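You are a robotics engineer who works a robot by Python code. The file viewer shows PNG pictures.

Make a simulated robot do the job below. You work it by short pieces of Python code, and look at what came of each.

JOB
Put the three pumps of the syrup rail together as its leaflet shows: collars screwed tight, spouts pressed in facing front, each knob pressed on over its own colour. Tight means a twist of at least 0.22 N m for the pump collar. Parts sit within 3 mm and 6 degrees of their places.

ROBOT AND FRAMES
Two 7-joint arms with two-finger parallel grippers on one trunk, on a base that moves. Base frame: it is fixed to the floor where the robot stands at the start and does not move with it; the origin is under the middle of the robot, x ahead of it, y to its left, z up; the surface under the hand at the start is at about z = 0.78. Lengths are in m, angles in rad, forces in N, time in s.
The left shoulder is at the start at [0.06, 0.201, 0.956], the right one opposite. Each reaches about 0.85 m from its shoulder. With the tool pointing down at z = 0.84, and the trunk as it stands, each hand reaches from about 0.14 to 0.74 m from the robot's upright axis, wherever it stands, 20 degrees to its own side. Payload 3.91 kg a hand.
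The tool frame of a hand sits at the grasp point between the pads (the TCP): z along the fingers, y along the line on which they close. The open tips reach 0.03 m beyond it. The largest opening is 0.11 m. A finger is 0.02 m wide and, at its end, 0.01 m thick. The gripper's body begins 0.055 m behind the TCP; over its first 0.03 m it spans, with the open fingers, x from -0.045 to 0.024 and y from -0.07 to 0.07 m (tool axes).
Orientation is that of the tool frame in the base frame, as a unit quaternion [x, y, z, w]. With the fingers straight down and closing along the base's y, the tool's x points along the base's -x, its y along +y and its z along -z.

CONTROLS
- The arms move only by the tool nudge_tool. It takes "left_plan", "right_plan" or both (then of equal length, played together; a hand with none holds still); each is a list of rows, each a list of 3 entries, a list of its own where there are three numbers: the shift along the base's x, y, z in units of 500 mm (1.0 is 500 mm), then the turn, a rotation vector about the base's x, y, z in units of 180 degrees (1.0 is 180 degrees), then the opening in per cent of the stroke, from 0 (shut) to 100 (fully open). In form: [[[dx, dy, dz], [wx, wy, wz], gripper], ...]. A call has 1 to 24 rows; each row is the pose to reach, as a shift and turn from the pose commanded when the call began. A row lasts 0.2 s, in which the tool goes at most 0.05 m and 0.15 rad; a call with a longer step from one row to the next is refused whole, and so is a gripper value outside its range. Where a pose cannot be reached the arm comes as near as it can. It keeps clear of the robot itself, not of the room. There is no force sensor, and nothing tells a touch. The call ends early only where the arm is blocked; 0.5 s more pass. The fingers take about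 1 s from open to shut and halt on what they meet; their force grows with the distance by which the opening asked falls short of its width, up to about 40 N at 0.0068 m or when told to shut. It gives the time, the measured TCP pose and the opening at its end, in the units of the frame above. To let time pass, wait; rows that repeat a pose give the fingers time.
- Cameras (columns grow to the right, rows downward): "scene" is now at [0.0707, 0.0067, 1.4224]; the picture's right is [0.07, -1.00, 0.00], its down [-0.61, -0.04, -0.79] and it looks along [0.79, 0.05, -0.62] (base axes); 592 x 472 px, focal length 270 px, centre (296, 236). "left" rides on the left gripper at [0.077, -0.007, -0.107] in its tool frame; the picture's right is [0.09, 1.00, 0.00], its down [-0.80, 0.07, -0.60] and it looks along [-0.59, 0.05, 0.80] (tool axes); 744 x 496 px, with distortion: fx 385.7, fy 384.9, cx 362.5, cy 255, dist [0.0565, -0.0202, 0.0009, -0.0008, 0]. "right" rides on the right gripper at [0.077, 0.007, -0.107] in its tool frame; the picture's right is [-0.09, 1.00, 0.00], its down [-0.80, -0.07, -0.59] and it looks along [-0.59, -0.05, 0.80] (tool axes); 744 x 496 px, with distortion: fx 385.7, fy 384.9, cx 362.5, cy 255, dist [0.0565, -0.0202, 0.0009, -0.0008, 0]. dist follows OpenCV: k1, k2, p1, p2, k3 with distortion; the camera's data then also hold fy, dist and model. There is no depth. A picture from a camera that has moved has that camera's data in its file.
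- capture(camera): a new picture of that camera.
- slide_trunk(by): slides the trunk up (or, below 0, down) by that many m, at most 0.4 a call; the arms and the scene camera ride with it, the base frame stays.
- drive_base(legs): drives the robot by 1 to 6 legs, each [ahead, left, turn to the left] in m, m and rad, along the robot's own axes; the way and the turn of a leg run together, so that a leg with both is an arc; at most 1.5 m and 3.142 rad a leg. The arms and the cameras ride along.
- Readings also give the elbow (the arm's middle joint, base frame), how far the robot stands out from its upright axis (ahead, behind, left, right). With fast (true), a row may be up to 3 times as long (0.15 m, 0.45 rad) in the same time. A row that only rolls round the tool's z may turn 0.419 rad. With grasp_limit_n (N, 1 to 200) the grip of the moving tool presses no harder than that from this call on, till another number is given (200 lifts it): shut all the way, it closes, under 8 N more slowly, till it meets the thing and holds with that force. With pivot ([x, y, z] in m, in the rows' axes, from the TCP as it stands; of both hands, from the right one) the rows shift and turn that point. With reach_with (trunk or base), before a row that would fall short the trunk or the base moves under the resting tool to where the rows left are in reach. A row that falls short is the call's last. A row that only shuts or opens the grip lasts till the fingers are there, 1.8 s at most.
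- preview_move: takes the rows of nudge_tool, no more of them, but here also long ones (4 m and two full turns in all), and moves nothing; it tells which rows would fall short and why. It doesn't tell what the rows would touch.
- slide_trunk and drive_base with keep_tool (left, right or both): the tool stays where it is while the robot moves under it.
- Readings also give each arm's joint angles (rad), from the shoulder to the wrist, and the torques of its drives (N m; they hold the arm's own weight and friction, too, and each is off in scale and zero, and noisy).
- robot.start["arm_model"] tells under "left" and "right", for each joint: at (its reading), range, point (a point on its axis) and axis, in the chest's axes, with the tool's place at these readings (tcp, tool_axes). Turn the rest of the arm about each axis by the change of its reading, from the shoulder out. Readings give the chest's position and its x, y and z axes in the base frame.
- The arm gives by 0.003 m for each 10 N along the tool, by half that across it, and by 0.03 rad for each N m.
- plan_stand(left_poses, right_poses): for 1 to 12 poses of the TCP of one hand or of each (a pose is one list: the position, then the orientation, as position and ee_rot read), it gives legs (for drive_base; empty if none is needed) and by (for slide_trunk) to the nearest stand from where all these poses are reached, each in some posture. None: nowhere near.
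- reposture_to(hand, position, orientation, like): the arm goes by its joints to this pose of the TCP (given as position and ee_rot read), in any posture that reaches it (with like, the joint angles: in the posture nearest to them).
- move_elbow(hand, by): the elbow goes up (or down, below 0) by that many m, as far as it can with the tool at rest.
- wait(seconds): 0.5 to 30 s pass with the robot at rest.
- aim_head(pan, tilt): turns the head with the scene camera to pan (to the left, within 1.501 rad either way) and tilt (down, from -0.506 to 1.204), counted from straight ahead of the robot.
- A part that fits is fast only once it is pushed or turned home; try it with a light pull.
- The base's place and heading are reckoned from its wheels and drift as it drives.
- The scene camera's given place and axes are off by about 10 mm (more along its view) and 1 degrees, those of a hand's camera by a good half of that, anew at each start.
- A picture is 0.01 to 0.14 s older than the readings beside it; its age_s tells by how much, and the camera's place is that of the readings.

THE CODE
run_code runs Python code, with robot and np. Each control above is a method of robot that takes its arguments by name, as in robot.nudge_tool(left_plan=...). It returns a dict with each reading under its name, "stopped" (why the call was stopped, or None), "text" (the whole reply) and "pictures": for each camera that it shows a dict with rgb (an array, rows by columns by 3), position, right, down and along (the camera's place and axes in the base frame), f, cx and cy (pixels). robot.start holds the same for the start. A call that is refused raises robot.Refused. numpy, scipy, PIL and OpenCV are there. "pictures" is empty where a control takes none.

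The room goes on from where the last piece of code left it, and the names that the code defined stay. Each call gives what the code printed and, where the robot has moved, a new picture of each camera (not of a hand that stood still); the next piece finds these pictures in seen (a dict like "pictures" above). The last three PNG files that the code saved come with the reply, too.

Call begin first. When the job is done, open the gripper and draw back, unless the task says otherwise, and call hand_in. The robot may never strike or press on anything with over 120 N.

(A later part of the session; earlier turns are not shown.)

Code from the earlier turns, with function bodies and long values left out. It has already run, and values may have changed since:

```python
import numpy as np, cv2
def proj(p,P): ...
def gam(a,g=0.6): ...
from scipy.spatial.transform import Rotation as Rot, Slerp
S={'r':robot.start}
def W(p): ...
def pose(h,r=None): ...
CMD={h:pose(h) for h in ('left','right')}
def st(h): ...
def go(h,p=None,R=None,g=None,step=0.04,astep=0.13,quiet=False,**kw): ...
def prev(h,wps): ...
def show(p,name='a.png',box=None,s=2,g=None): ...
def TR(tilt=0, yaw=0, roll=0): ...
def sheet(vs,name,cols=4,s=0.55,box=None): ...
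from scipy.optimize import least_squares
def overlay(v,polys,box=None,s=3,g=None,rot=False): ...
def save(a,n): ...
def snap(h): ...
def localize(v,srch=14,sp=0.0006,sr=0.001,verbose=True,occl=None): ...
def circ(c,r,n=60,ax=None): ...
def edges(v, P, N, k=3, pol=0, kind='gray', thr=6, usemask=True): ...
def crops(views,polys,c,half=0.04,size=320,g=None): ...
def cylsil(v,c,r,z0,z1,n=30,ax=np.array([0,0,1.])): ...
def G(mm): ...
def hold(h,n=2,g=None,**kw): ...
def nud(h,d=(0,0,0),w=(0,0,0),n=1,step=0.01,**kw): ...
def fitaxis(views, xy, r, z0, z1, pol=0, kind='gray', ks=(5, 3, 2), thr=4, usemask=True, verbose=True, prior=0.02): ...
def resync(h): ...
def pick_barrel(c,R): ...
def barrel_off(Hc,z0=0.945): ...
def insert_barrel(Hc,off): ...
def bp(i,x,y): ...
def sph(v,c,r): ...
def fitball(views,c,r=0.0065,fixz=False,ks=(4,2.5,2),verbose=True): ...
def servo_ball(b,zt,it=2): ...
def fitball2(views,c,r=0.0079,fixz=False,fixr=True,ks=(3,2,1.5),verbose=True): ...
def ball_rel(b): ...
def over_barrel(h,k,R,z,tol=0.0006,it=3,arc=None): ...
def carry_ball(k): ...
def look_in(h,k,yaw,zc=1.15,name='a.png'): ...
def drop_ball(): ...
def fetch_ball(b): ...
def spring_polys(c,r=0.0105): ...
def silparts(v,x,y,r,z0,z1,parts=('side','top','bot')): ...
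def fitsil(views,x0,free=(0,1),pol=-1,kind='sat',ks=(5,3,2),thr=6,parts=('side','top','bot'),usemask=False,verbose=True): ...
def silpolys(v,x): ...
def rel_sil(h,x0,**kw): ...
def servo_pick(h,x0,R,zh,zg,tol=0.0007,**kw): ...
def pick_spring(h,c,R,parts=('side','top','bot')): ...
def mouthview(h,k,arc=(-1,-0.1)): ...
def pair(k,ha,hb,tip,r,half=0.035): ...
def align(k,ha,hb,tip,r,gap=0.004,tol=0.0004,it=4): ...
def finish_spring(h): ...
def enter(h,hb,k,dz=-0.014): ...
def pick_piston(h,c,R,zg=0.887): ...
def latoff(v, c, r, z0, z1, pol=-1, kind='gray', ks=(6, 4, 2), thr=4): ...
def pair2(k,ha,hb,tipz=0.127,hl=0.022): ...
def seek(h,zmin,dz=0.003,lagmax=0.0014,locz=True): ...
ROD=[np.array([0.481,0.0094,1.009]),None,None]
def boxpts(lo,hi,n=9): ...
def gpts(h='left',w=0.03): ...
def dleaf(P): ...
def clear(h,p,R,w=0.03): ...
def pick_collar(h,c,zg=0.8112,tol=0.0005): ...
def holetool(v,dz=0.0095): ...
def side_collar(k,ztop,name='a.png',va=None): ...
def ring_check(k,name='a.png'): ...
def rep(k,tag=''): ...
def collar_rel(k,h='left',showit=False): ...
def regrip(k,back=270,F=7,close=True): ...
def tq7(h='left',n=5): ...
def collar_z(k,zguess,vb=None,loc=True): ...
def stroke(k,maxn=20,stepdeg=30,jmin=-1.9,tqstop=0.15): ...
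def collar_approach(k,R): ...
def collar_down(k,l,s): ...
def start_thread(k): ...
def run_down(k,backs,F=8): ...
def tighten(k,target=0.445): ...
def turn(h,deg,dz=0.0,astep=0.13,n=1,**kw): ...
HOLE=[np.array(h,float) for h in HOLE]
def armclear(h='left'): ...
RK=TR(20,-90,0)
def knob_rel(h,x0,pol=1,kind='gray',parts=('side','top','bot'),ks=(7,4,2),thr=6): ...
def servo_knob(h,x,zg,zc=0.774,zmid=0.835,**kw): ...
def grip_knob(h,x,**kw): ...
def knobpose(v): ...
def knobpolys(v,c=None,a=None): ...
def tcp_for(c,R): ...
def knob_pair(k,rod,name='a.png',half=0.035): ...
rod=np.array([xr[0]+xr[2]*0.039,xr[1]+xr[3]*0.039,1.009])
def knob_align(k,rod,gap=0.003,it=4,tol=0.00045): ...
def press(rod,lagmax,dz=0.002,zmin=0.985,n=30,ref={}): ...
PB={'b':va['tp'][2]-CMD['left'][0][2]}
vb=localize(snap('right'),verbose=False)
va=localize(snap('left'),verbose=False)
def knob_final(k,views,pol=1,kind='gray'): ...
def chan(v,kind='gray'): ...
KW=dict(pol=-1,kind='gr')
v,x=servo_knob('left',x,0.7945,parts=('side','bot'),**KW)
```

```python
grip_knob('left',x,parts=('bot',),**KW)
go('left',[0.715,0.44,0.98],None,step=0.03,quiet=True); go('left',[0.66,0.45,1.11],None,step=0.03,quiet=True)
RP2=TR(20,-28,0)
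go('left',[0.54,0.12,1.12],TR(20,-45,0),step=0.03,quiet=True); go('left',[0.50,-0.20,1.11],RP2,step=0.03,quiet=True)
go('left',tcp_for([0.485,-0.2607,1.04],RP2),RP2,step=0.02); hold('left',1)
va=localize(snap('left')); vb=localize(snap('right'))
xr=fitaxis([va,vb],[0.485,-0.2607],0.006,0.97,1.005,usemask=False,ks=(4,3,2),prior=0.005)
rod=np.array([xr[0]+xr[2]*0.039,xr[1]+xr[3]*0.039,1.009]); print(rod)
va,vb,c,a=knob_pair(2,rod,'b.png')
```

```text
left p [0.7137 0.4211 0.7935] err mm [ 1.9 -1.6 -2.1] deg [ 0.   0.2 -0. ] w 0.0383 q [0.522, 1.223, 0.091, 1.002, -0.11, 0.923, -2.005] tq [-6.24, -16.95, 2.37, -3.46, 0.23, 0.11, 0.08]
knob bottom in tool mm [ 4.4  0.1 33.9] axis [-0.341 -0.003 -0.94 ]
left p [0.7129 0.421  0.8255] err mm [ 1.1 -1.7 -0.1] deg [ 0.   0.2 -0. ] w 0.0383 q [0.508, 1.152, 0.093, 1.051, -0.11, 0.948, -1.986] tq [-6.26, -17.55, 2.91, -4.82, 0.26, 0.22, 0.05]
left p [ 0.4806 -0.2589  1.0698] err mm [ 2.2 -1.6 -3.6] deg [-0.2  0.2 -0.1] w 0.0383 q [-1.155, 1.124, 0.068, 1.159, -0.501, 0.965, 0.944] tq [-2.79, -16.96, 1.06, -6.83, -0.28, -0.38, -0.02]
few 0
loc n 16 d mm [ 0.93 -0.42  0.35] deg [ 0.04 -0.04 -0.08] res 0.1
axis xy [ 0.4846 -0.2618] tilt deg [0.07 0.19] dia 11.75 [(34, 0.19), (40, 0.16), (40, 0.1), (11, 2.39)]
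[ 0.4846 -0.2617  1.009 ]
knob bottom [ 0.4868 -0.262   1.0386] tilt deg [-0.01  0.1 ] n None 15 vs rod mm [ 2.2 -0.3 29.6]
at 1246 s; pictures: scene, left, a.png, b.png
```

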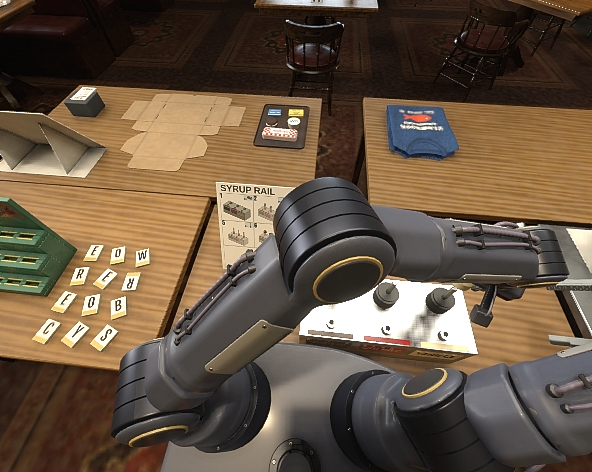

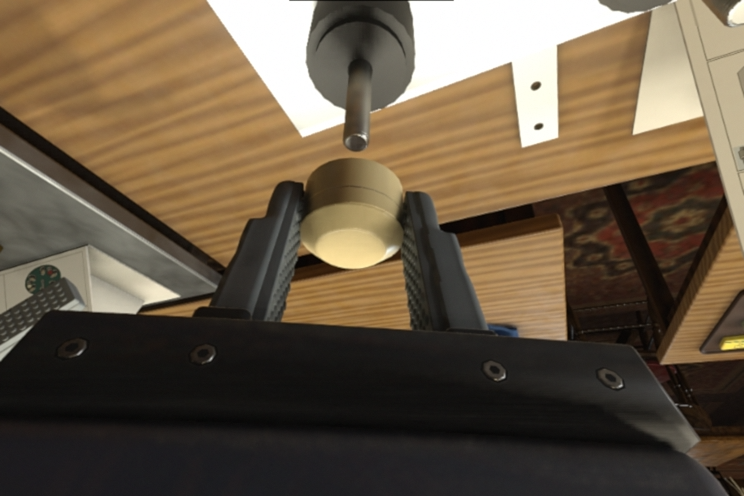

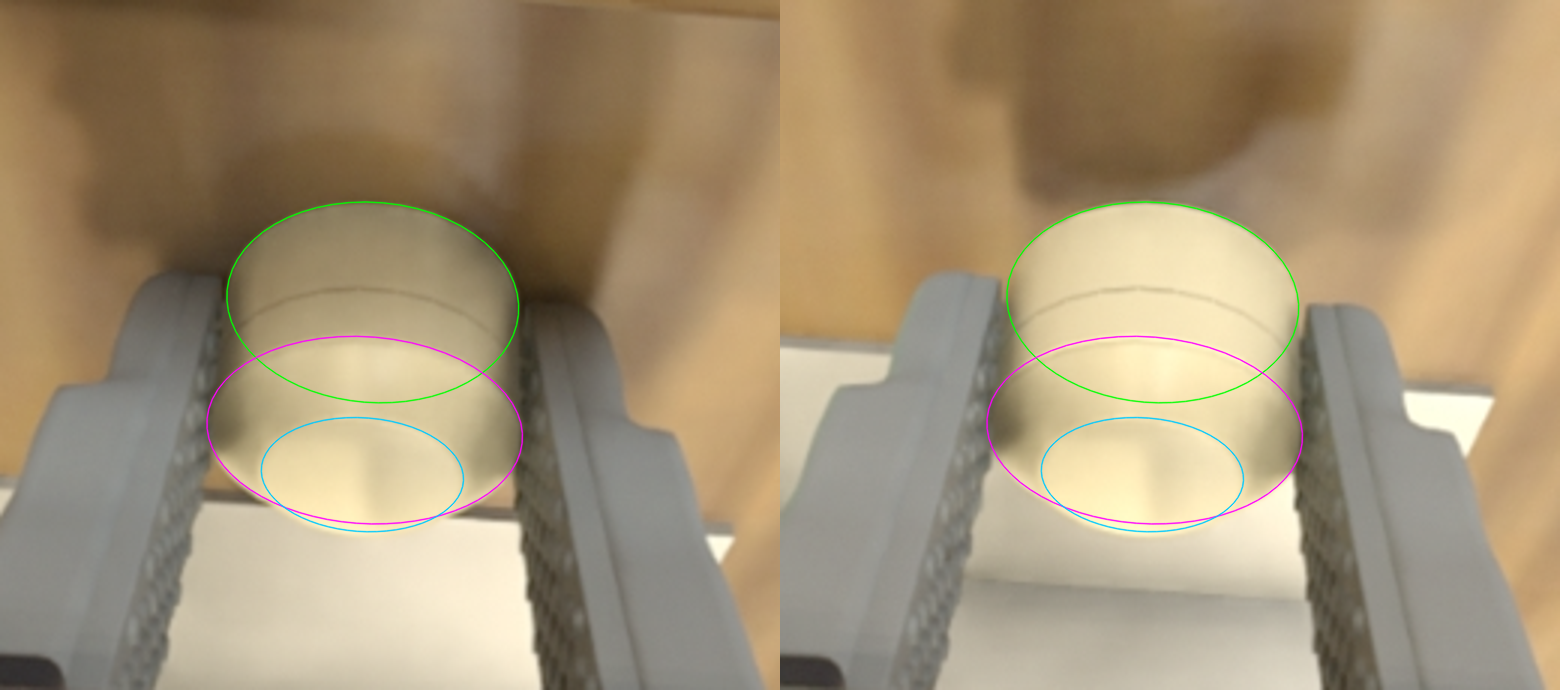

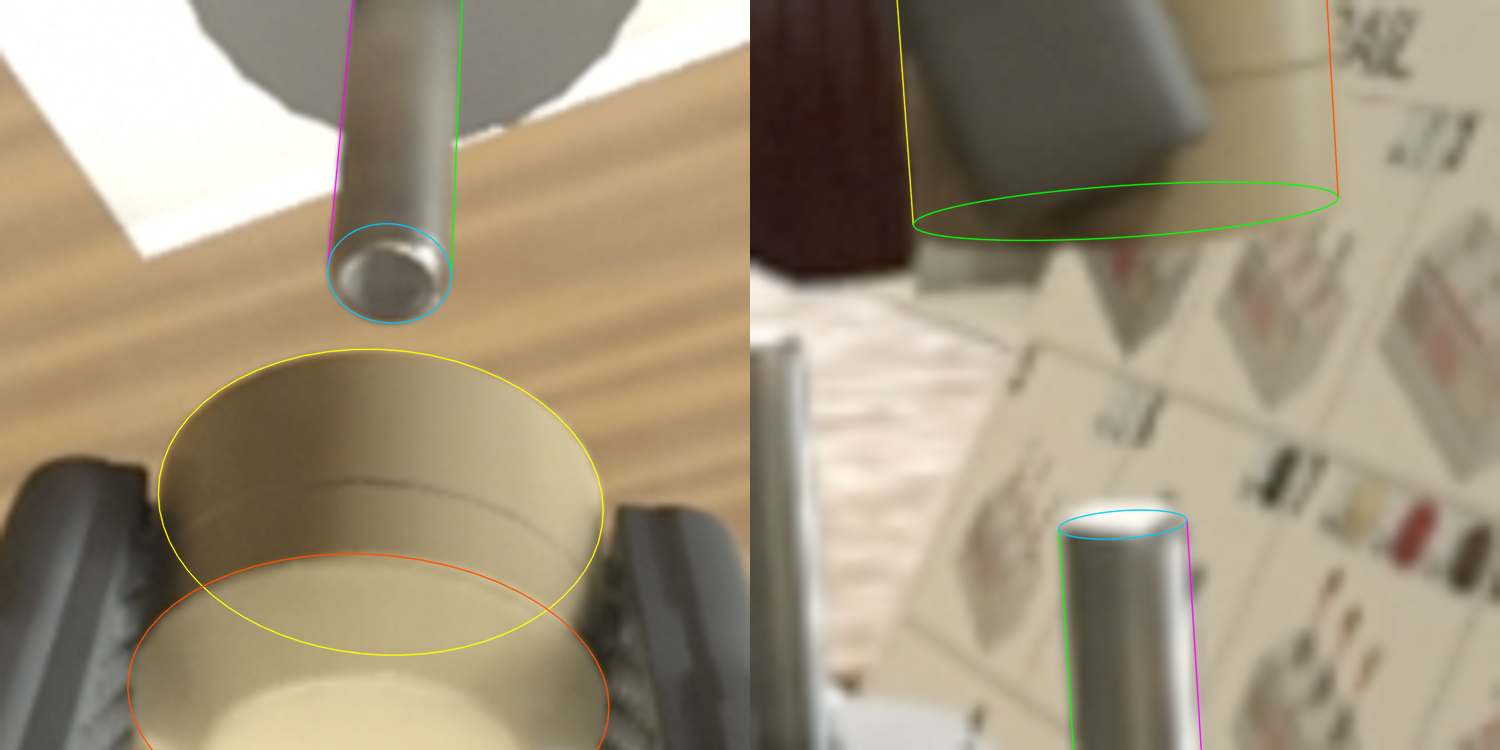

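```python
def latfix(v,c,r,z0,z1,pol=0,kind='gray',ks=(4,3,2),thr=3,sides=(0,1),zs=None):
    c=np.array(c[:2],float); d=c-v['position'][:2]; d/=np.linalg.norm(d); s=np.array([-d[1],d[0]]); x=np.array([0.])
    for k in ks:
        E=[]
        for j in sides:
            P,N=cylsil(v,[*(c+x[0]*s),0],r,z0,z1)[j]; i,px,n=edges(v,P,N,k,pol,kind,thr,False)
            if len(i)>4: E.append((j,i,px,n))
        f=lambda y,sep=False: (lambda o:o if sep else np.concatenate(o))([((proj(v,cylsil(v,[*(c+y[0]*s),0],r,z0,z1)[j][0][i])[0]-px)*n).sum(1) for j,i,px,n in E])
        x=least_squares(f,x,loss='soft_l1',f_scale=0.5,x_scale=0.001).x
    return s,c+x[0]*s,[(len(e),round(float(np.median(e)),2)) for e in f(x,True)]
def knob_rel2(k,rod,kk=dict(pol=0,kind='gray'),name='a.png',half=0.035):
    va=localize(snap('left'),verbose=False); vb=localize(snap('right'),verbose=False); c,a=knobpose(va)
    sa,ra,na=latfix(va,rod,0.0059,0.968,min(c[2]-0.022,1.003),ks=(6,4,2)); la=(c[:2]-ra)@sa
    sb,rb,nb=latfix(vb,rod,0.0059,0.972,min(c[2]-0.007,1.005),ks=(3,2))
    _,kb,nk=latfix(vb,c,0.0197,c[2]+0.001,c[2]+0.007,ks=(4,3,2),**kk); lb=(kb-rb)@sb
    off=np.linalg.solve(np.array([sa,sb]),[la,lb]); print('lat own %.2f side %.2f'%(la*1000,lb*1000),'off',(off*1000).round(2),'gap %.1f'%((c[2]-rod[2])*1000),na,nb,nk)
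    pa=[P for P,N in cylsil(va,[*ra,0],0.0059,0.955,rod[2])]+[circ([*ra,rod[2]],0.006)]+knobpolys(va)[:2]
    cb=np.array([*kb,c[2]]); pb=[P for P,N in cylsil(vb,[*rb,0],0.0059,0.955,rod[2])]+[circ([*rb,rod[2]],0.006)]+[P for P,N in cylsil(vb,cb,0.0197,0,0.0215)]+[circ(cb,0.0197)]
    mid=np.array([rod[0],rod[1],(rod[2]+c[2])/2])
    sheet(crops([va],pa,mid,half,750,0.7)+[np.ascontiguousarray(i[::-1,::-1]) for i in crops([vb],pb,mid,half,750,0.7)],name,cols=2,s=1)
    return off,c[2]-rod[2],va
ROD[2]=rod
nud('left',[-0.0018,0.0003,-0.0255],step=0.007,n=2)
off,gap,va=knob_rel2(2,rod)
```

```text
lat own 0.06 side -1.78 off [ 1.63 -0.75] gap 3.5 [(24, 0.27), (30, 0.13)] [(30, 1.3), (30, 1.32)] [(30, 0.19), (30, 0.19)]
at 1247 s; pictures: scene, left, a.png
```

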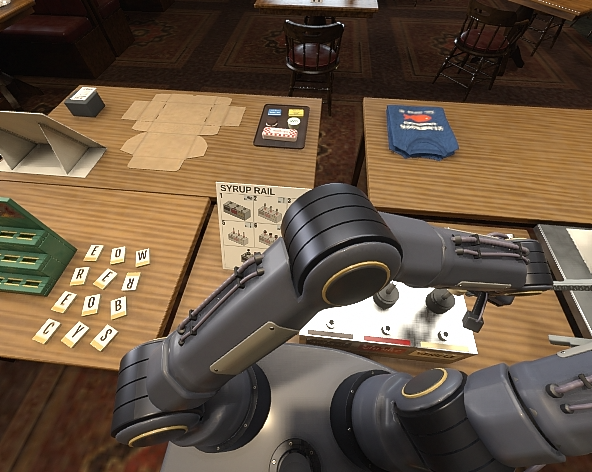

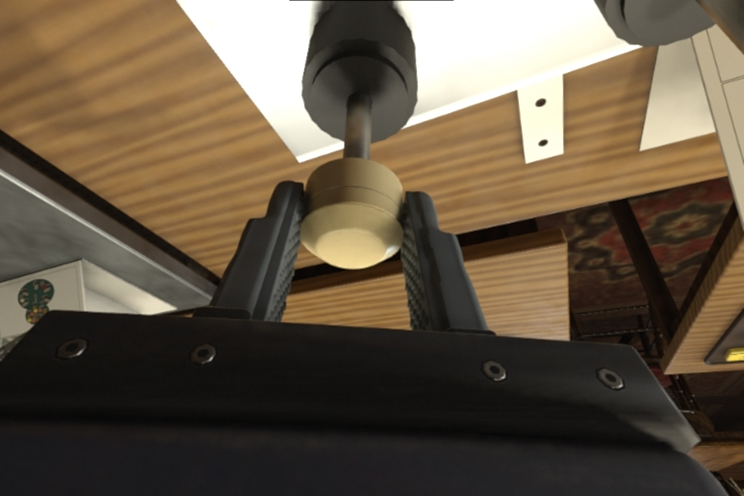

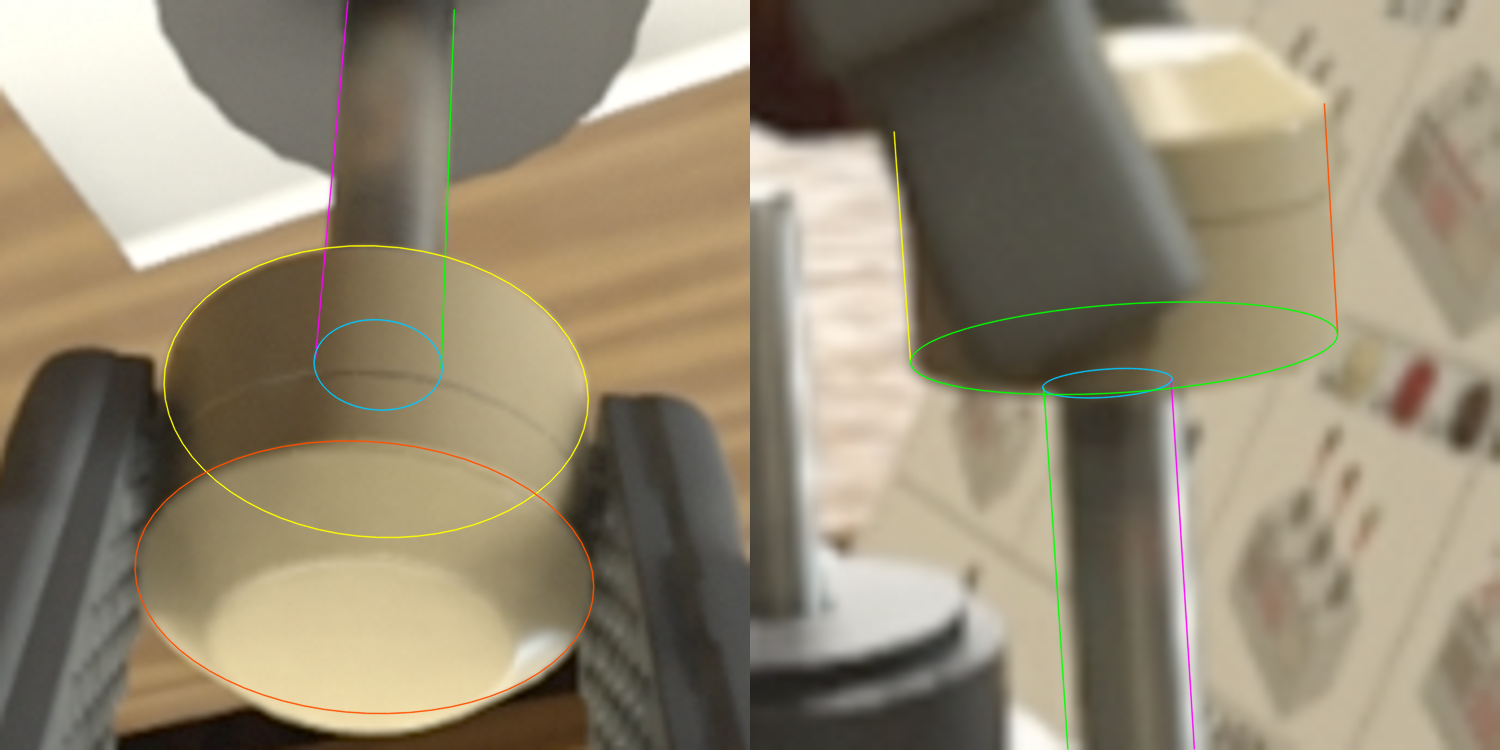

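```python
nud('left',[-0.0004,0.0002,0],n=2)
va=snap('left'); PB['b']=(va['tp'][2]+pose('left')[0][2])/2-CMD['left'][0][2]; print(PB,S['r']['left_joint torques'])
def press2(rod,lagmax,dz=0.002,n=30,zmin=0.990):
    for i in range(n):
        nud('left',[0,0,-dz],step=0.002,n=1)
        va=snap('left'); tz=(va['tp'][2]+pose('left')[0][2])/2; c,a=knobpose(va); cz=c[2]+tz-va['tp'][2]; lag=tz-CMD['left'][0][2]-PB['b']
        print('depth mm %.1f'%((rod[2]-cz)*1000),'xy',((c-rod)[:2]*1000).round(1),'tilt',np.degrees(a[:2]).round(1),'lag %.1f'%(lag*1000),'tq',S['r']['left_joint torques'],'w',S['r']['left_grip_width'])
        if lag>lagmax or cz<zmin: break
        if lag>0.003 and cz>rod[2]-0.009: print('early contact'); return False
    return True
ok=press2(rod,0.0105)
va,vb,c,a=knob_pair(2,rod)
```

```text
{'b': np.float64(-0.0010167561489704546)} [-2.72, -16.65, 1.32, -7.19, -0.27, -0.26, -0.04]
depth mm -2.4 xy [-1.5 -0.9] tilt [0.1 0. ] lag -0.0 tq [-3.03, -17.05, 1.02, -6.43, -0.34, -0.4, 0.02] w 0.0383
depth mm -0.0 xy [-1.3 -0.4] tilt [0.1 0.1] lag -0.5 tq [-2.97, -16.76, 0.82, -6.67, -0.34, -0.39, 0.02] w 0.0383
depth mm 1.5 xy [-0.9  2.1] tilt [-0.1  0.1] lag 0.0 tq [-2.67, -16.46, 0.89, -6.55, -0.33, -0.37, 0.02] w 0.0383
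depth mm 3.2 xy [-1.3  1.1] tilt [0.1 0.1] lag 0.3 tq [-2.86, -17.01, 0.97, -6.45, -0.33, -0.37, 0.04] w 0.0383
depth mm 6.1 xy [-1.  -0.6] tilt [-0. -0.] lag -0.6 tq [-3.11, -16.72, 0.85, -6.48, -0.29, -0.38, 0.05] w 0.0383
depth mm 7.8 xy [-1.4  1.2] tilt [0.  0.1] lag -0.2 tq [-3.08, -16.63, 0.72, -6.46, -0.28, -0.4, 0.04] w 0.0383
depth mm 10.3 xy [-0.  0.] tilt [ 0. -0.] lag -0.7 tq [-2.91, -17.04, 0.97, -6.61, -0.31, -0.41, 0.04] w 0.0383
depth mm 11.3 xy [-1.1  1.3] tilt [-0. -0.] lag 0.2 tq [-2.86, -17.09, 1.04, -6.26, -0.28, -0.37, 0.03] w 0.0383
depth mm 11.7 xy [0.  0.8] tilt [-0.2  0.1] lag 1.8 tq [-2.97, -14.49, 1.36, -5.73, 0.06, -0.2, -0.05] w 0.0383
depth mm 11.8 xy [0.1 0.5] tilt [-0.2 -0. ] lag 3.7 tq [-2.68, -12.98, 1.09, -4.79, 0.06, -0.46, 0.06] w 0.0383
depth mm 11.8 xy [0.1 0.4] tilt [-0.3  0. ] lag 5.7 tq [-2.32, -11.09, 1.42, -3.74, 0.38, -0.27, 0.02] w 0.0383
depth mm 12.2 xy [-0.9 -0.1] tilt [-0.4  0. ] lag 7.3 tq [-2.08, -9.9, 1.0, -1.97, 0.39, -0.27, 0.09] w 0.0383
depth mm 11.6 xy [ 0.5 -0.3] tilt [-0.5  0.1] lag 9.8 tq [-1.87, -7.7, 1.06, -0.96, 0.63, -0.22, 0.07] w 0.0383
depth mm 12.1 xy [-1.9 -0.3] tilt [-0.7  0.2] lag 11.3 tq [-2.05, -5.43, 1.1, -0.14, 0.82, -0.22, 0.12] w 0.0383
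knob bottom [ 0.4827 -0.2621  0.9964] tilt deg [-0.7   0.18] n None 14 vs rod mm [ -1.9  -0.3 -12.6]
at 1255 s; pictures: scene, left, a.png
```

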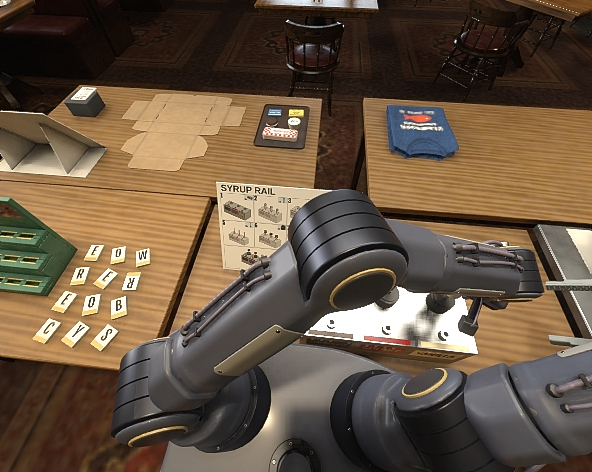

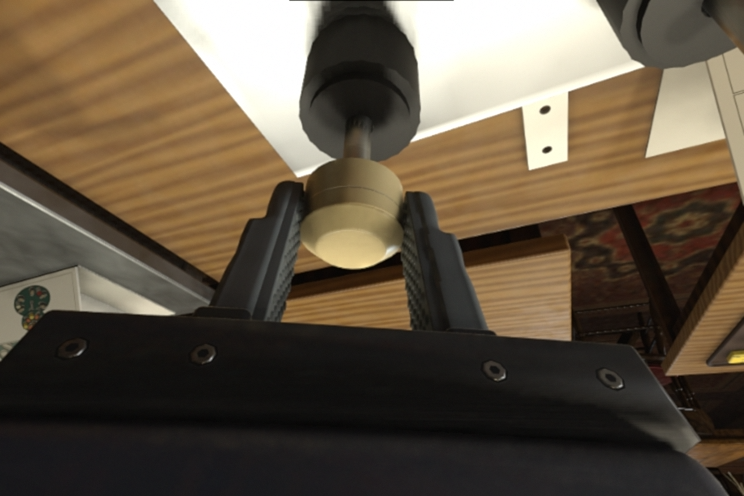

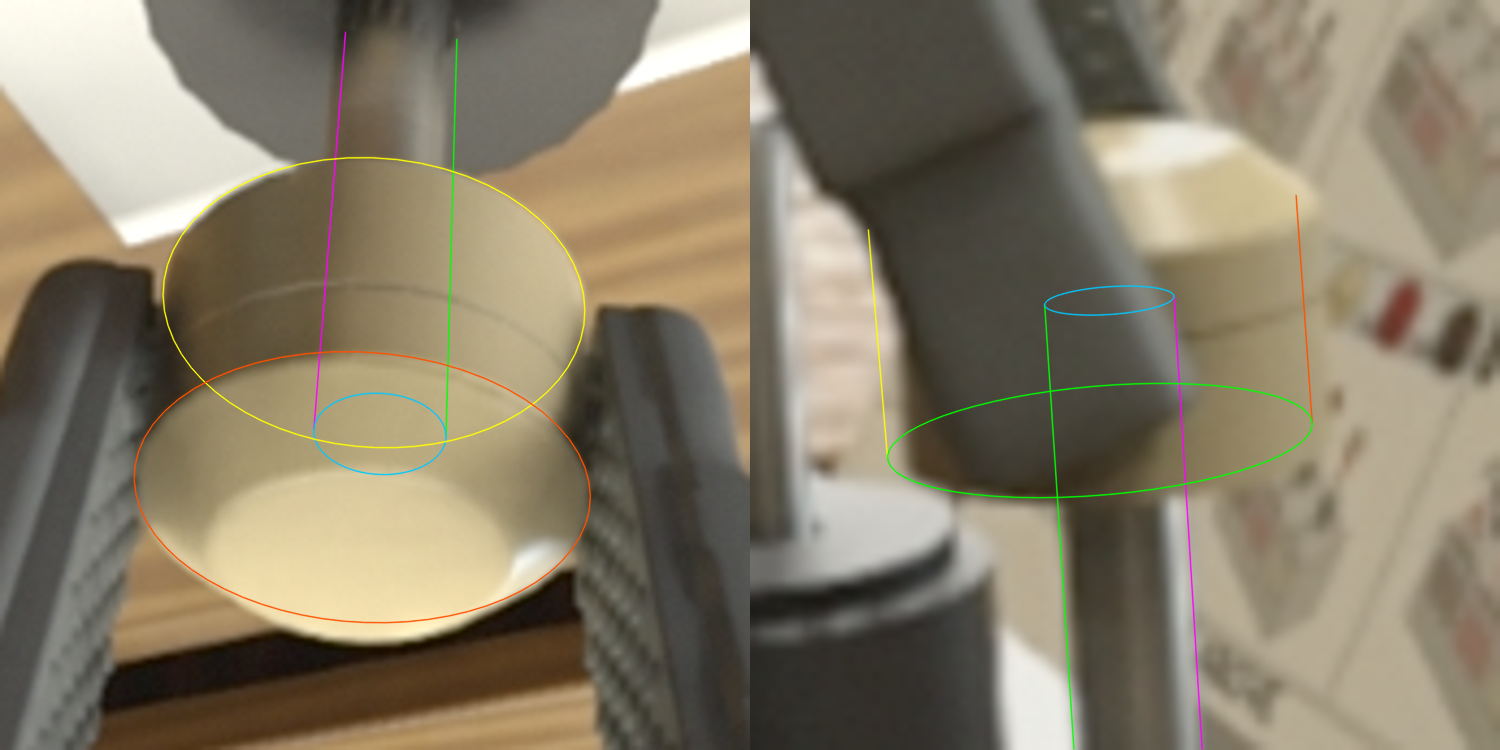

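```python
def jac(h,q,r=None):
    r=r or S['r']; m=robot.start['arm_model'][h]
    P=[np.array(p) for p in m['point']]; A=[np.array(a) for a in m['axis']]; tcp=np.array(m['tcp'])
    for i in range(7):
        R=Rot.from_rotvec(A[i]/np.linalg.norm(A[i])*(q[i]-m['at'][i])).as_matrix()
        for j in range(i+1,7): P[j]=P[i]+R@(P[j]-P[i]); A[j]=R@A[j]
        tcp=P[i]+R@(tcp-P[i])
    return np.array([np.concatenate([np.cross(a,tcp-p),a]) for p,a in zip(P,A)]).T   # chest axes
def force(h,q,t1,t0,pt=None):
    J=jac(h,q); dt=np.array(t1)-np.array(t0)
    w=np.linalg.lstsq(J.T,-dt,rcond=None)[0]; return w.round(2)
q=S['r']['left_joint angles']
print('cream',force('left',q,S['r']['left_joint torques'],[-2.9,-17.0,1.0,-6.5,-0.3,-0.39,0.03]))
print('brown',force('left',[-0.68,0.53,0.18,2.15,-0.66,0.45,0.56],[-0.78,1.23,-0.95,3.31,0.36,1.29,0.03],[-3.2,-8.7,1.7,-4.9,-0.15,-0.42,0.02]))
```

```text
cream [ 1.8  -0.07 20.95  0.66  0.52 -0.06]
brown [ 1.31 -1.72 28.18  0.56 -0.15  0.2 ]
at 1255 s; pictures: none, as the robot has not moved
```

```python
nud('left',[0,0,0.0108],step=0.003,n=2); st('left')
rodp=np.array([0.4848,-0.2614,0.9735])
for tl,yw in ((78,45),(78,60),(78,72)):
    R=TR(tl,yw); p=rodp-0.018*R[:,2]
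    print(tl,yw,p.round(4)); prev('right',[(p-0.12*R[:,2]+[0,0,0.04],R),(p-0.06*R[:,2],R),(p-0.03*R[:,2],R),(p,R)])
```

```text
left p [ 0.4786 -0.2584  1.0309] err mm [ 2.5 -1.6  0.2] deg [-0.2 -0.1 -0.2] w 0.0383 q [-1.166, 1.171, 0.038, 1.215, -0.518, 0.862, 0.991] tq [-3.47, -16.18, 1.24, -5.4, 0.07, -0.11, 0.05]
78 45 [ 0.4724 -0.2738  0.9772]
every row is in reach
78 60 [ 0.476  -0.2766  0.9772]
every row is in reach
78 72 [ 0.4794 -0.2781  0.9772]
every row is in reach
at 1256 s; pictures: scene
```

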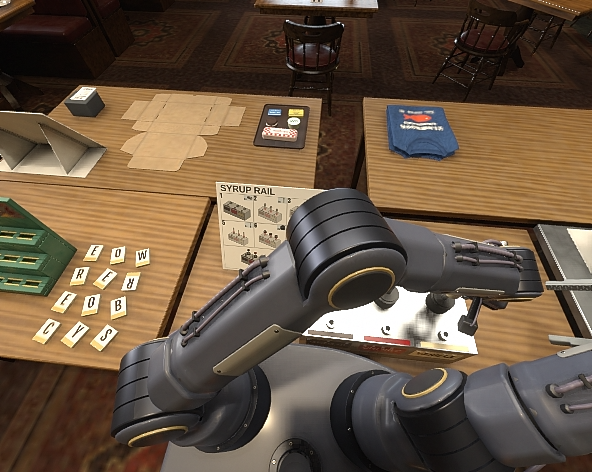

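```python
RH=TR(78,60); ph=rodp-0.018*RH[:,2]
go('right',ph-0.13*RH[:,2]+[0,0,0.04],RH,g=G(32),step=0.02); resync('right')
go('right',ph-0.06*RH[:,2],RH,step=0.015); hold('right',1); print('elbow',W(S['r']['right_elbow']).round(3))
vb=snap('right'); va=snap('left')
s,rb,nb=latfix(vb,HOLE[2],0.0285,0.918,0.942,pol=1,ks=(9,5,2)); print('collar lateral vs tool line',((rb-vb['tp'][:2])@vb['tR'][:2,1]*1000).round(1),nb)
polys=[P for P,N in cylsil(vb,[*rb,0],0.0285,0.9115,0.948)]+[circ([*rb,0.953],0.0235),circ([*rb,0.996],0.0197)]
save(overlay(vb,polys,(200,40,540,360),3,0.6,rot=True),'a.png')
```

```text
right p [ 0.4104 -0.3887  1.0436] err mm [-2.  -2.  -0.7] deg [0.3 0.2 0.1] w 0.0826 q [1.237, 0.576, -0.168, 1.665, 0.754, 1.792, -2.773] tq [-2.47, -13.24, 0.65, -1.93, 0.23, 1.25, 0.02]
resync right [-1.3 -0.7  0.1]
right p [ 0.4467 -0.3272  0.9883] err mm [ 0.1  0.2 -1.4] deg [-0.2 -0.1 -0. ] w 0.0499 q [1.211, 0.668, -0.051, 1.81, 0.794, 1.529, -2.848] tq [-3.06, -12.13, 1.46, -0.91, 0.27, 1.43, 0.02]
elbow [ 0.291 -0.413  1.328]
collar lateral vs tool line 0.6 [(16, 0.04)]
at 1261 s; pictures: scene, right, a.png
```

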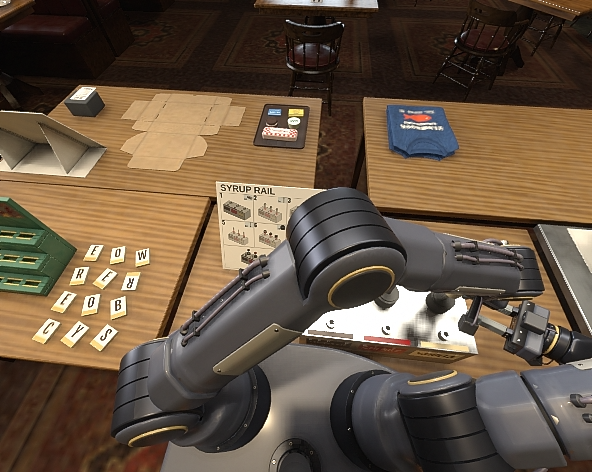

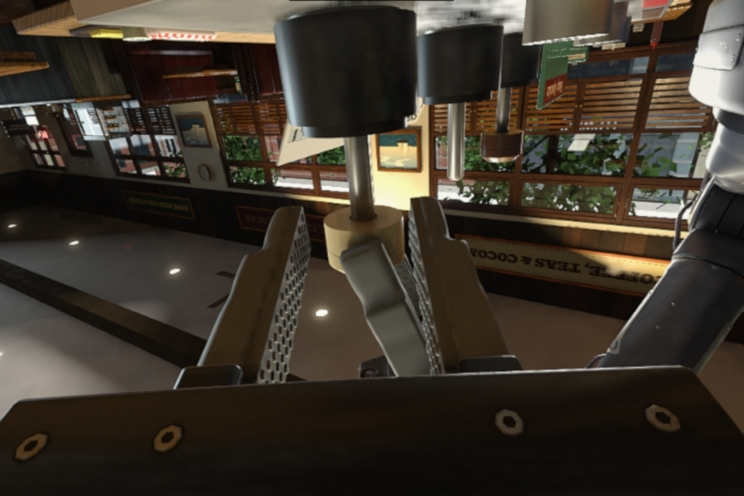

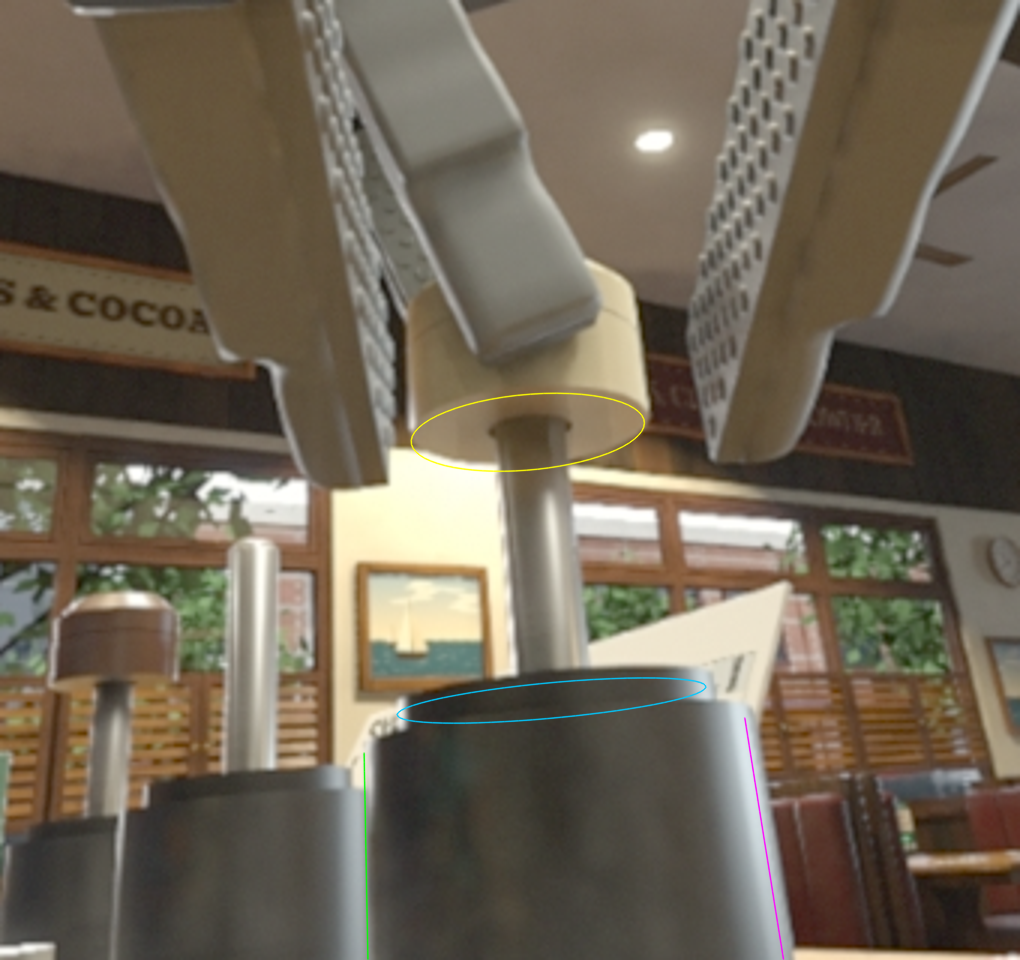

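```python
hold('right',2,g=G(30),grasp_limit_n=12)
def rodlat():
    vb=snap('right'); s,rb,nb=latfix(vb,rodp,0.0059,0.965,0.992,pol=0,ks=(7,4,2)); e=(rb-vb['tp'][:2])@vb['tR'][:2,1]
    print('rod lateral mm %.1f'%(e*1000),nb); save(overlay(vb,[P for P,N in cylsil(vb,[*rb,0],0.0059,0.955,0.996)],(200,40,540,360),3,0.6,rot=True),'a.png'); return e,vb
go('right',ph-0.028*RH[:,2]+[0,0,0.001],RH,step=0.008); hold('right',1); e,vb=rodlat()
go('right',ph+[0,0,0.001]+np.clip(e,-0.002,0.002)*RH[:,1],RH,step=0.006); hold('right',1); e,vb=rodlat(); st('left')
va=snap('left'); show(va,'b.png',box=(200,0,520,280),s=3,g=0.7)
```

```text
right p [ 0.4623 -0.2991  0.9845] err mm [0.  1.2 0.4] deg [ 0.  -0.3 -0. ] w 0.0299 q [1.173, 0.672, -0.023, 1.88, 0.834, 1.447, -2.868] tq [-2.49, -12.46, 1.29, -0.7, 0.23, 1.3, -0.03]
rod lateral mm -0.8 [(28, 0.68), (27, 0.1)]
right p [ 0.4772 -0.2772  0.9766] err mm [ 0.5 -0.1 -1.6] deg [-0.1 -0.1 -0. ] w 0.0299 q [1.138, 0.689, 0.003, 1.922, 0.874, 1.374, -2.885] tq [-3.3, -12.37, 1.62, -0.29, 0.23, 1.28, -0.03]
rod lateral mm 0.7 [(29, -0.42), (28, -0.75)]
left p [ 0.4785 -0.2583  1.0308] err mm [ 2.3 -1.5  0.1] deg [-0.2  0.1 -0.1] w 0.0383 q [-1.162, 1.173, 0.042, 1.208, -0.515, 0.871, 0.984] tq [-2.74, -15.78, 1.22, -5.79, -0.13, -0.17, -0.01]
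at 1267 s; pictures: scene, right, a.png, b.png
```

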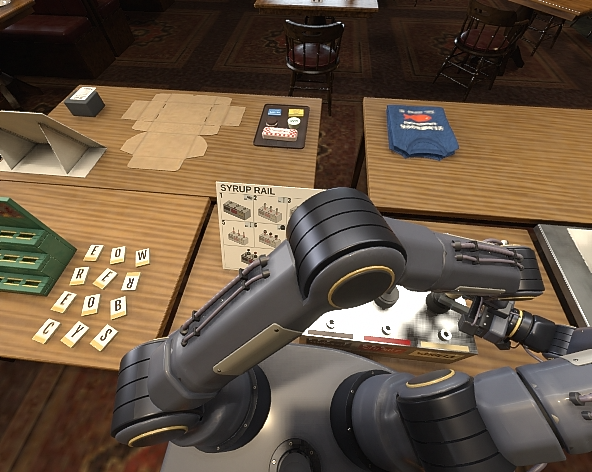

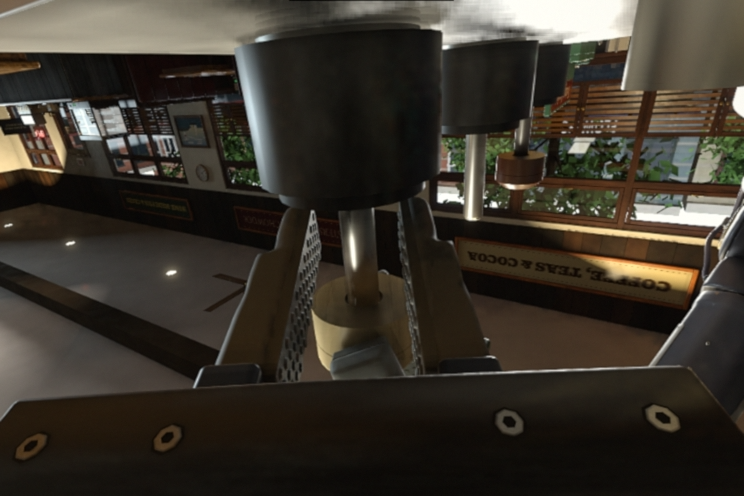

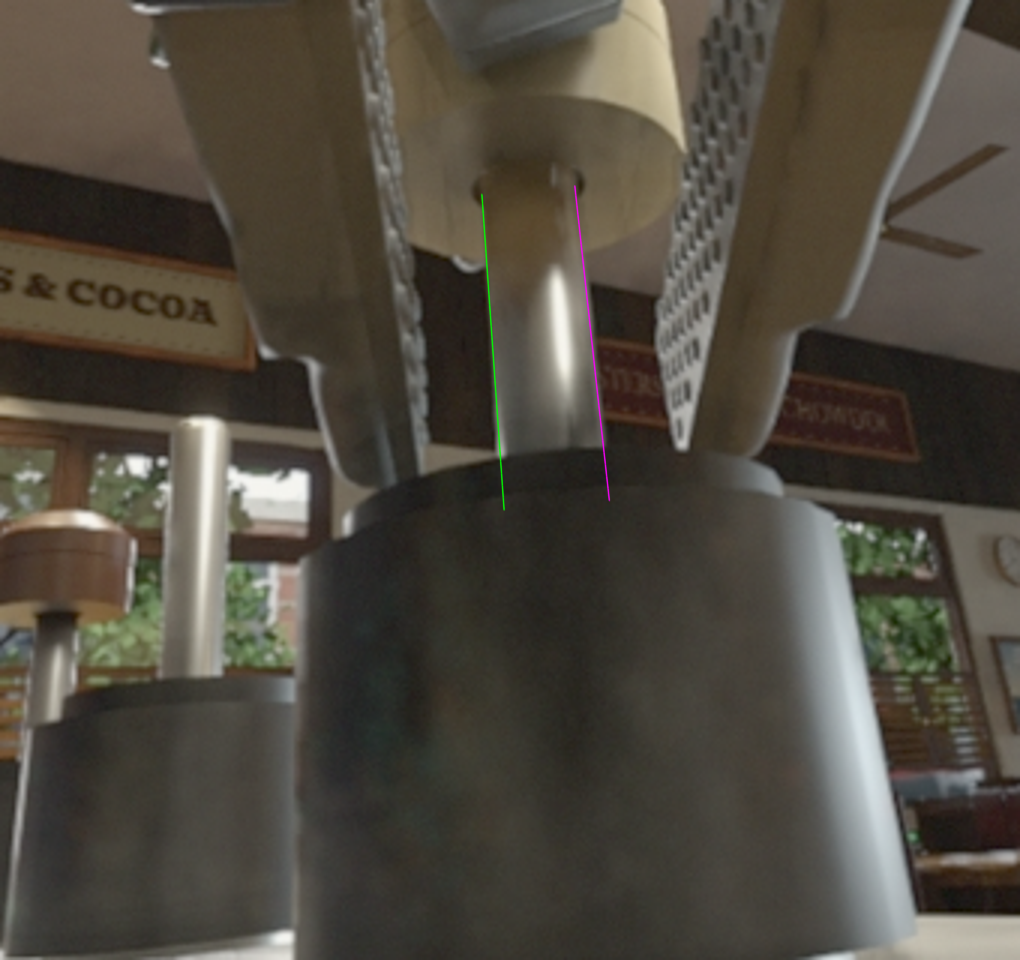

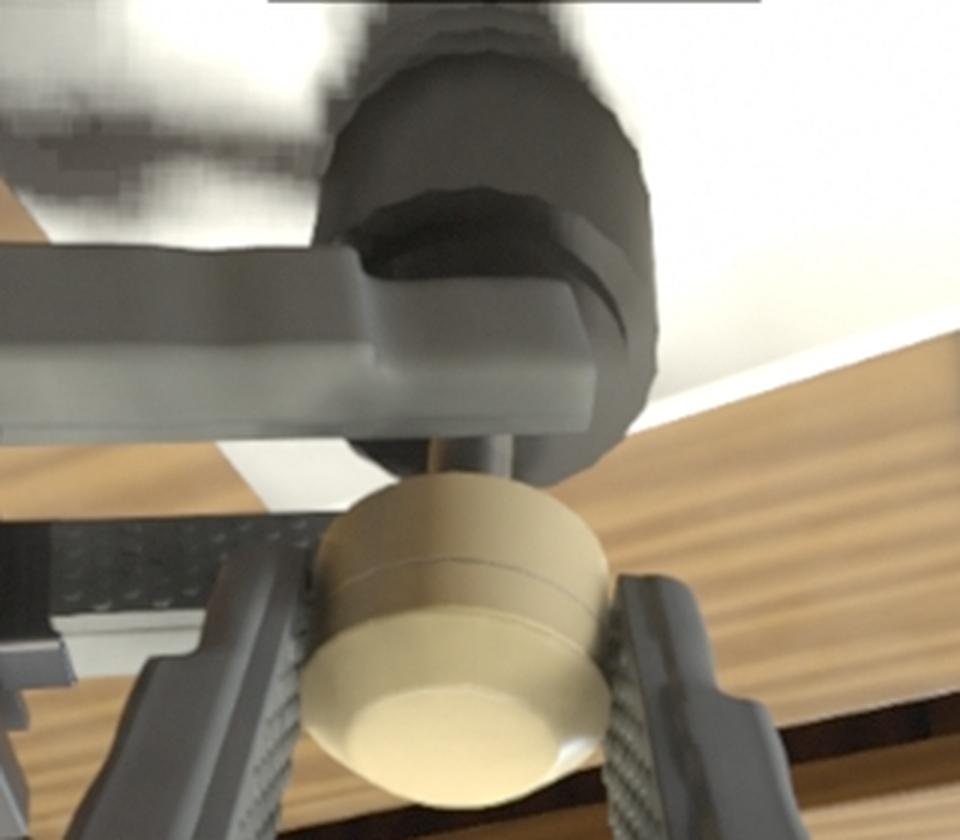

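```python
nud('right',0.0005*RH[:,1],n=1); hold('right',1,g=G(18)); hold('right',3,g=0,grasp_limit_n=14); st('right')
V0=snap('right'); z0=CMD['left'][0][2]; tl0=np.array(S['r']['left_joint torques']); tr0=np.array(S['r']['right_joint torques']); pl0=pose('left')[0]; pr0=pose('right')[0]
Vs=[V0]
for i in range(4):
    nud('left',[0,0,0.0015],step=0.0015,n=2); r=S['r']
    print('cmd up %.1f'%((CMD['left'][0][2]-z0)*1000),'left rose %.1f'%((pose('left')[0][2]-pl0[2])*1000),'right rose %.1f'%((pose('right')[0][2]-pr0[2])*1000),'F left',force('left',r['left_joint angles'],r['left_joint torques'],tl0)[:3],'F right',force('right',r['right_joint angles'],r['right_joint torques'],tr0)[:3])
    Vs.append(snap('right'))
sheet([np.ascontiguousarray(gam(v['rgb'],0.5)[180:380,280:450][::-1,::-1]) for v in (Vs[0],Vs[-1])],'a.png',cols=2,s=4.5)
```

```text
right p [ 0.4761 -0.2767  0.9776] err mm [-0.2  0.1 -0.6] deg [-0.1 -0.2  0.2] w 0.0108 q [1.14, 0.689, 0.003, 1.92, 0.873, 1.377, -2.885] tq [-3.23, -11.23, 1.49, -0.87, 0.34, 0.5, -0.07]
cmd up 1.5 left rose 0.0 right rose 0.0 F left [-0.18  0.24 -2.34] F right [-0.12 -0.23 -0.17]
cmd up 3.0 left rose 0.3 right rose 1.2 F left [-0.49 -0.38 -8.01] F right [ 3.12 -0.66 -1.27]
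cmd up 4.5 left rose 0.7 right rose 0.6 F left [-2.33  3.63 -9.88] F right [ 2.59 -0.6   1.9 ]
cmd up 6.0 left rose 3.4 right rose 1.9 F left [-2.92  3.77 -2.85] F right [ 1.75  0.32 -1.04]
at 1273 s; pictures: scene, right, left, a.png
```

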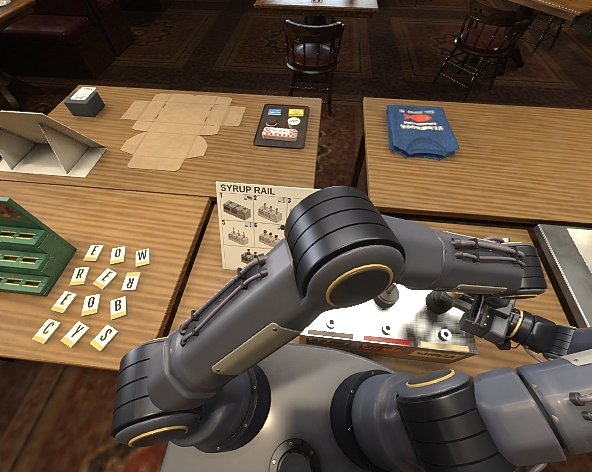

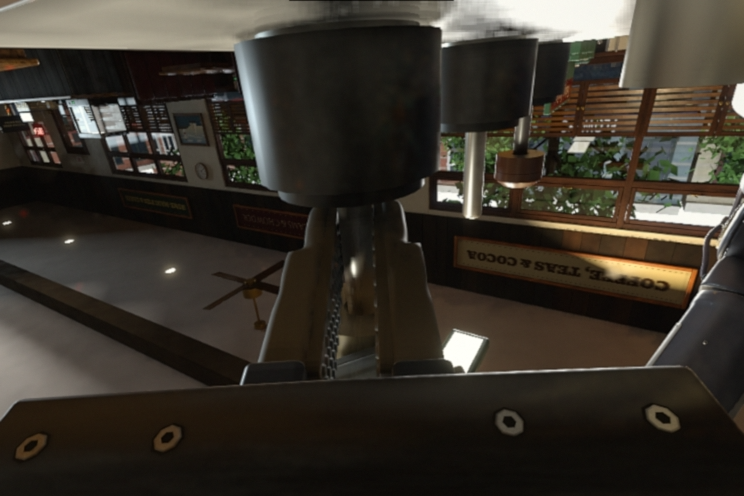

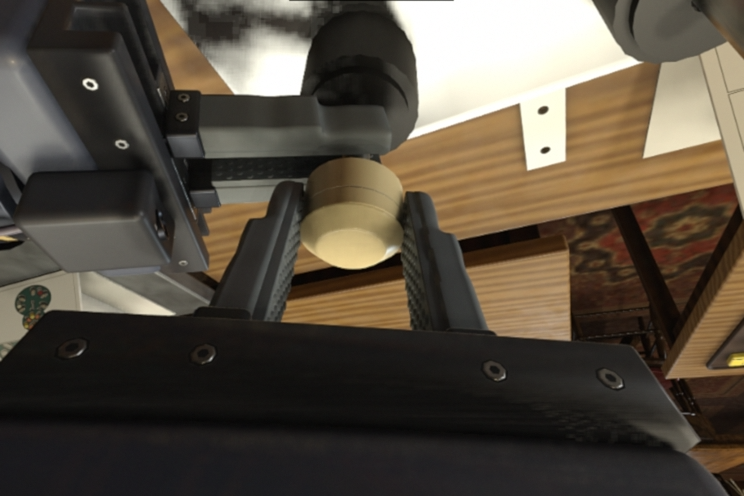

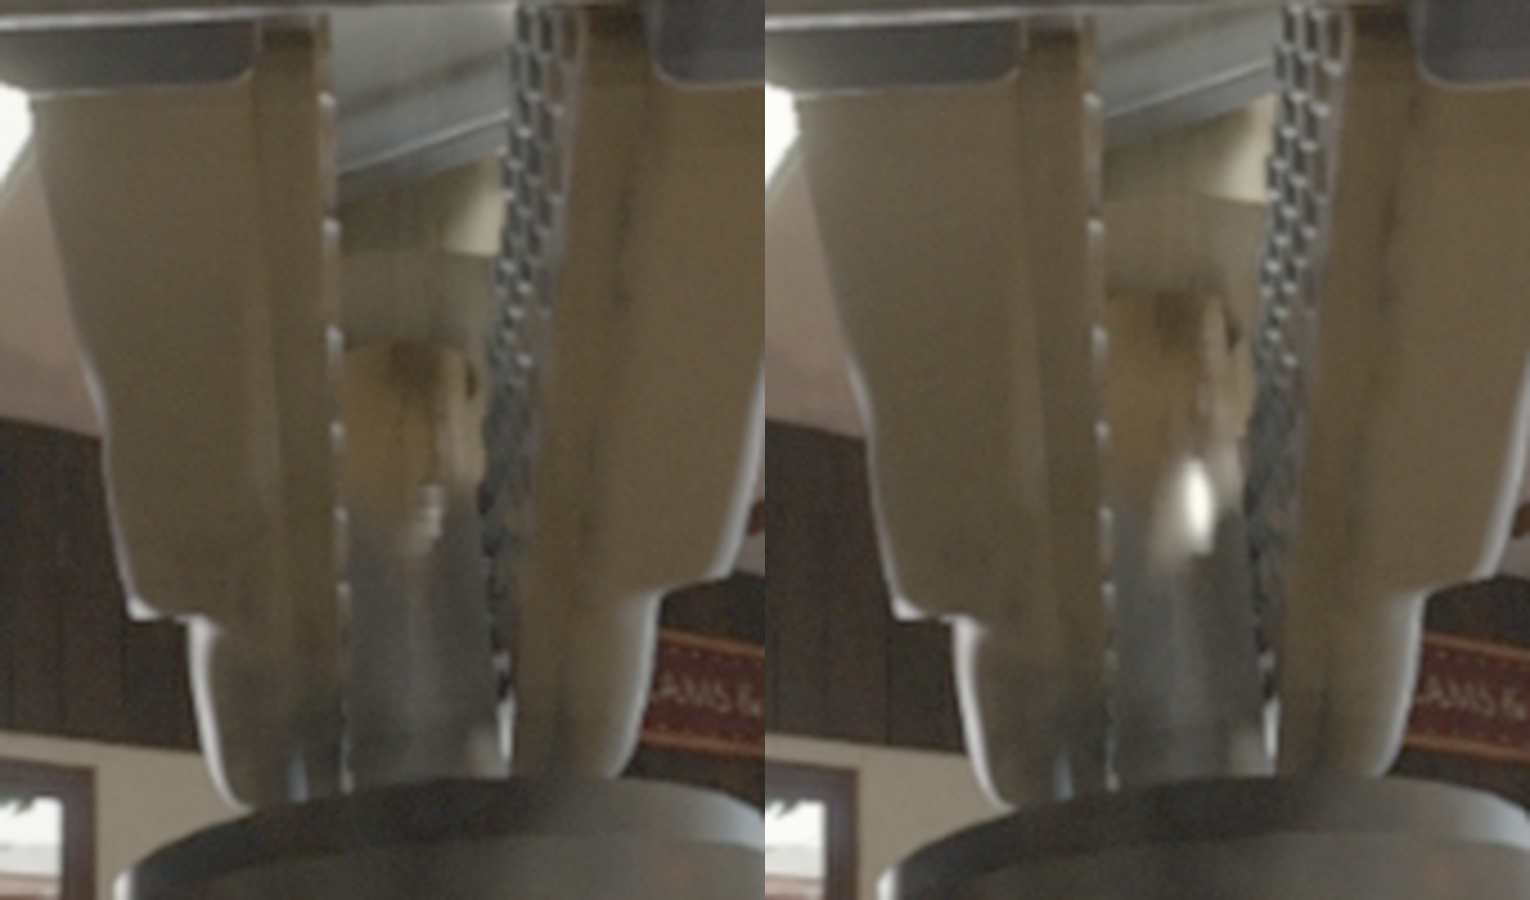

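```python
def shift_y(v0,v1,box=(335,300,380,365)):
    a=cv2.cvtColor(v0['rgb'],cv2.COLOR_RGB2GRAY).astype(np.float32); b=cv2.cvtColor(v1['rgb'],cv2.COLOR_RGB2GRAY).astype(np.float32)
    t=a[box[1]:box[3],box[0]:box[2]]; res=cv2.matchTemplate(b[box[1]-6:box[3]+18,box[0]-3:box[2]+3],t,cv2.TM_CCOEFF_NORMED); j=np.unravel_index(res.argmax(),res.shape); return j[0]-6,j[1]-3,round(float(res.max()),2)
print([shift_y(Vs[0],v,(340,312,372,352)) for v in Vs[1:]])
sheet([np.ascontiguousarray(gam(v['rgb'],0.5)[190:380,325:395][::-1,::-1]) for v in Vs],'a.png',cols=5,s=4.4)
```

```text
[(np.int64(0), np.int64(0), 0.99), (np.int64(0), np.int64(0), 1.0), (np.int64(0), np.int64(0), 1.0), (np.int64(12), np.int64(1), 0.98)]
at 1273 s; pictures: a.png
```

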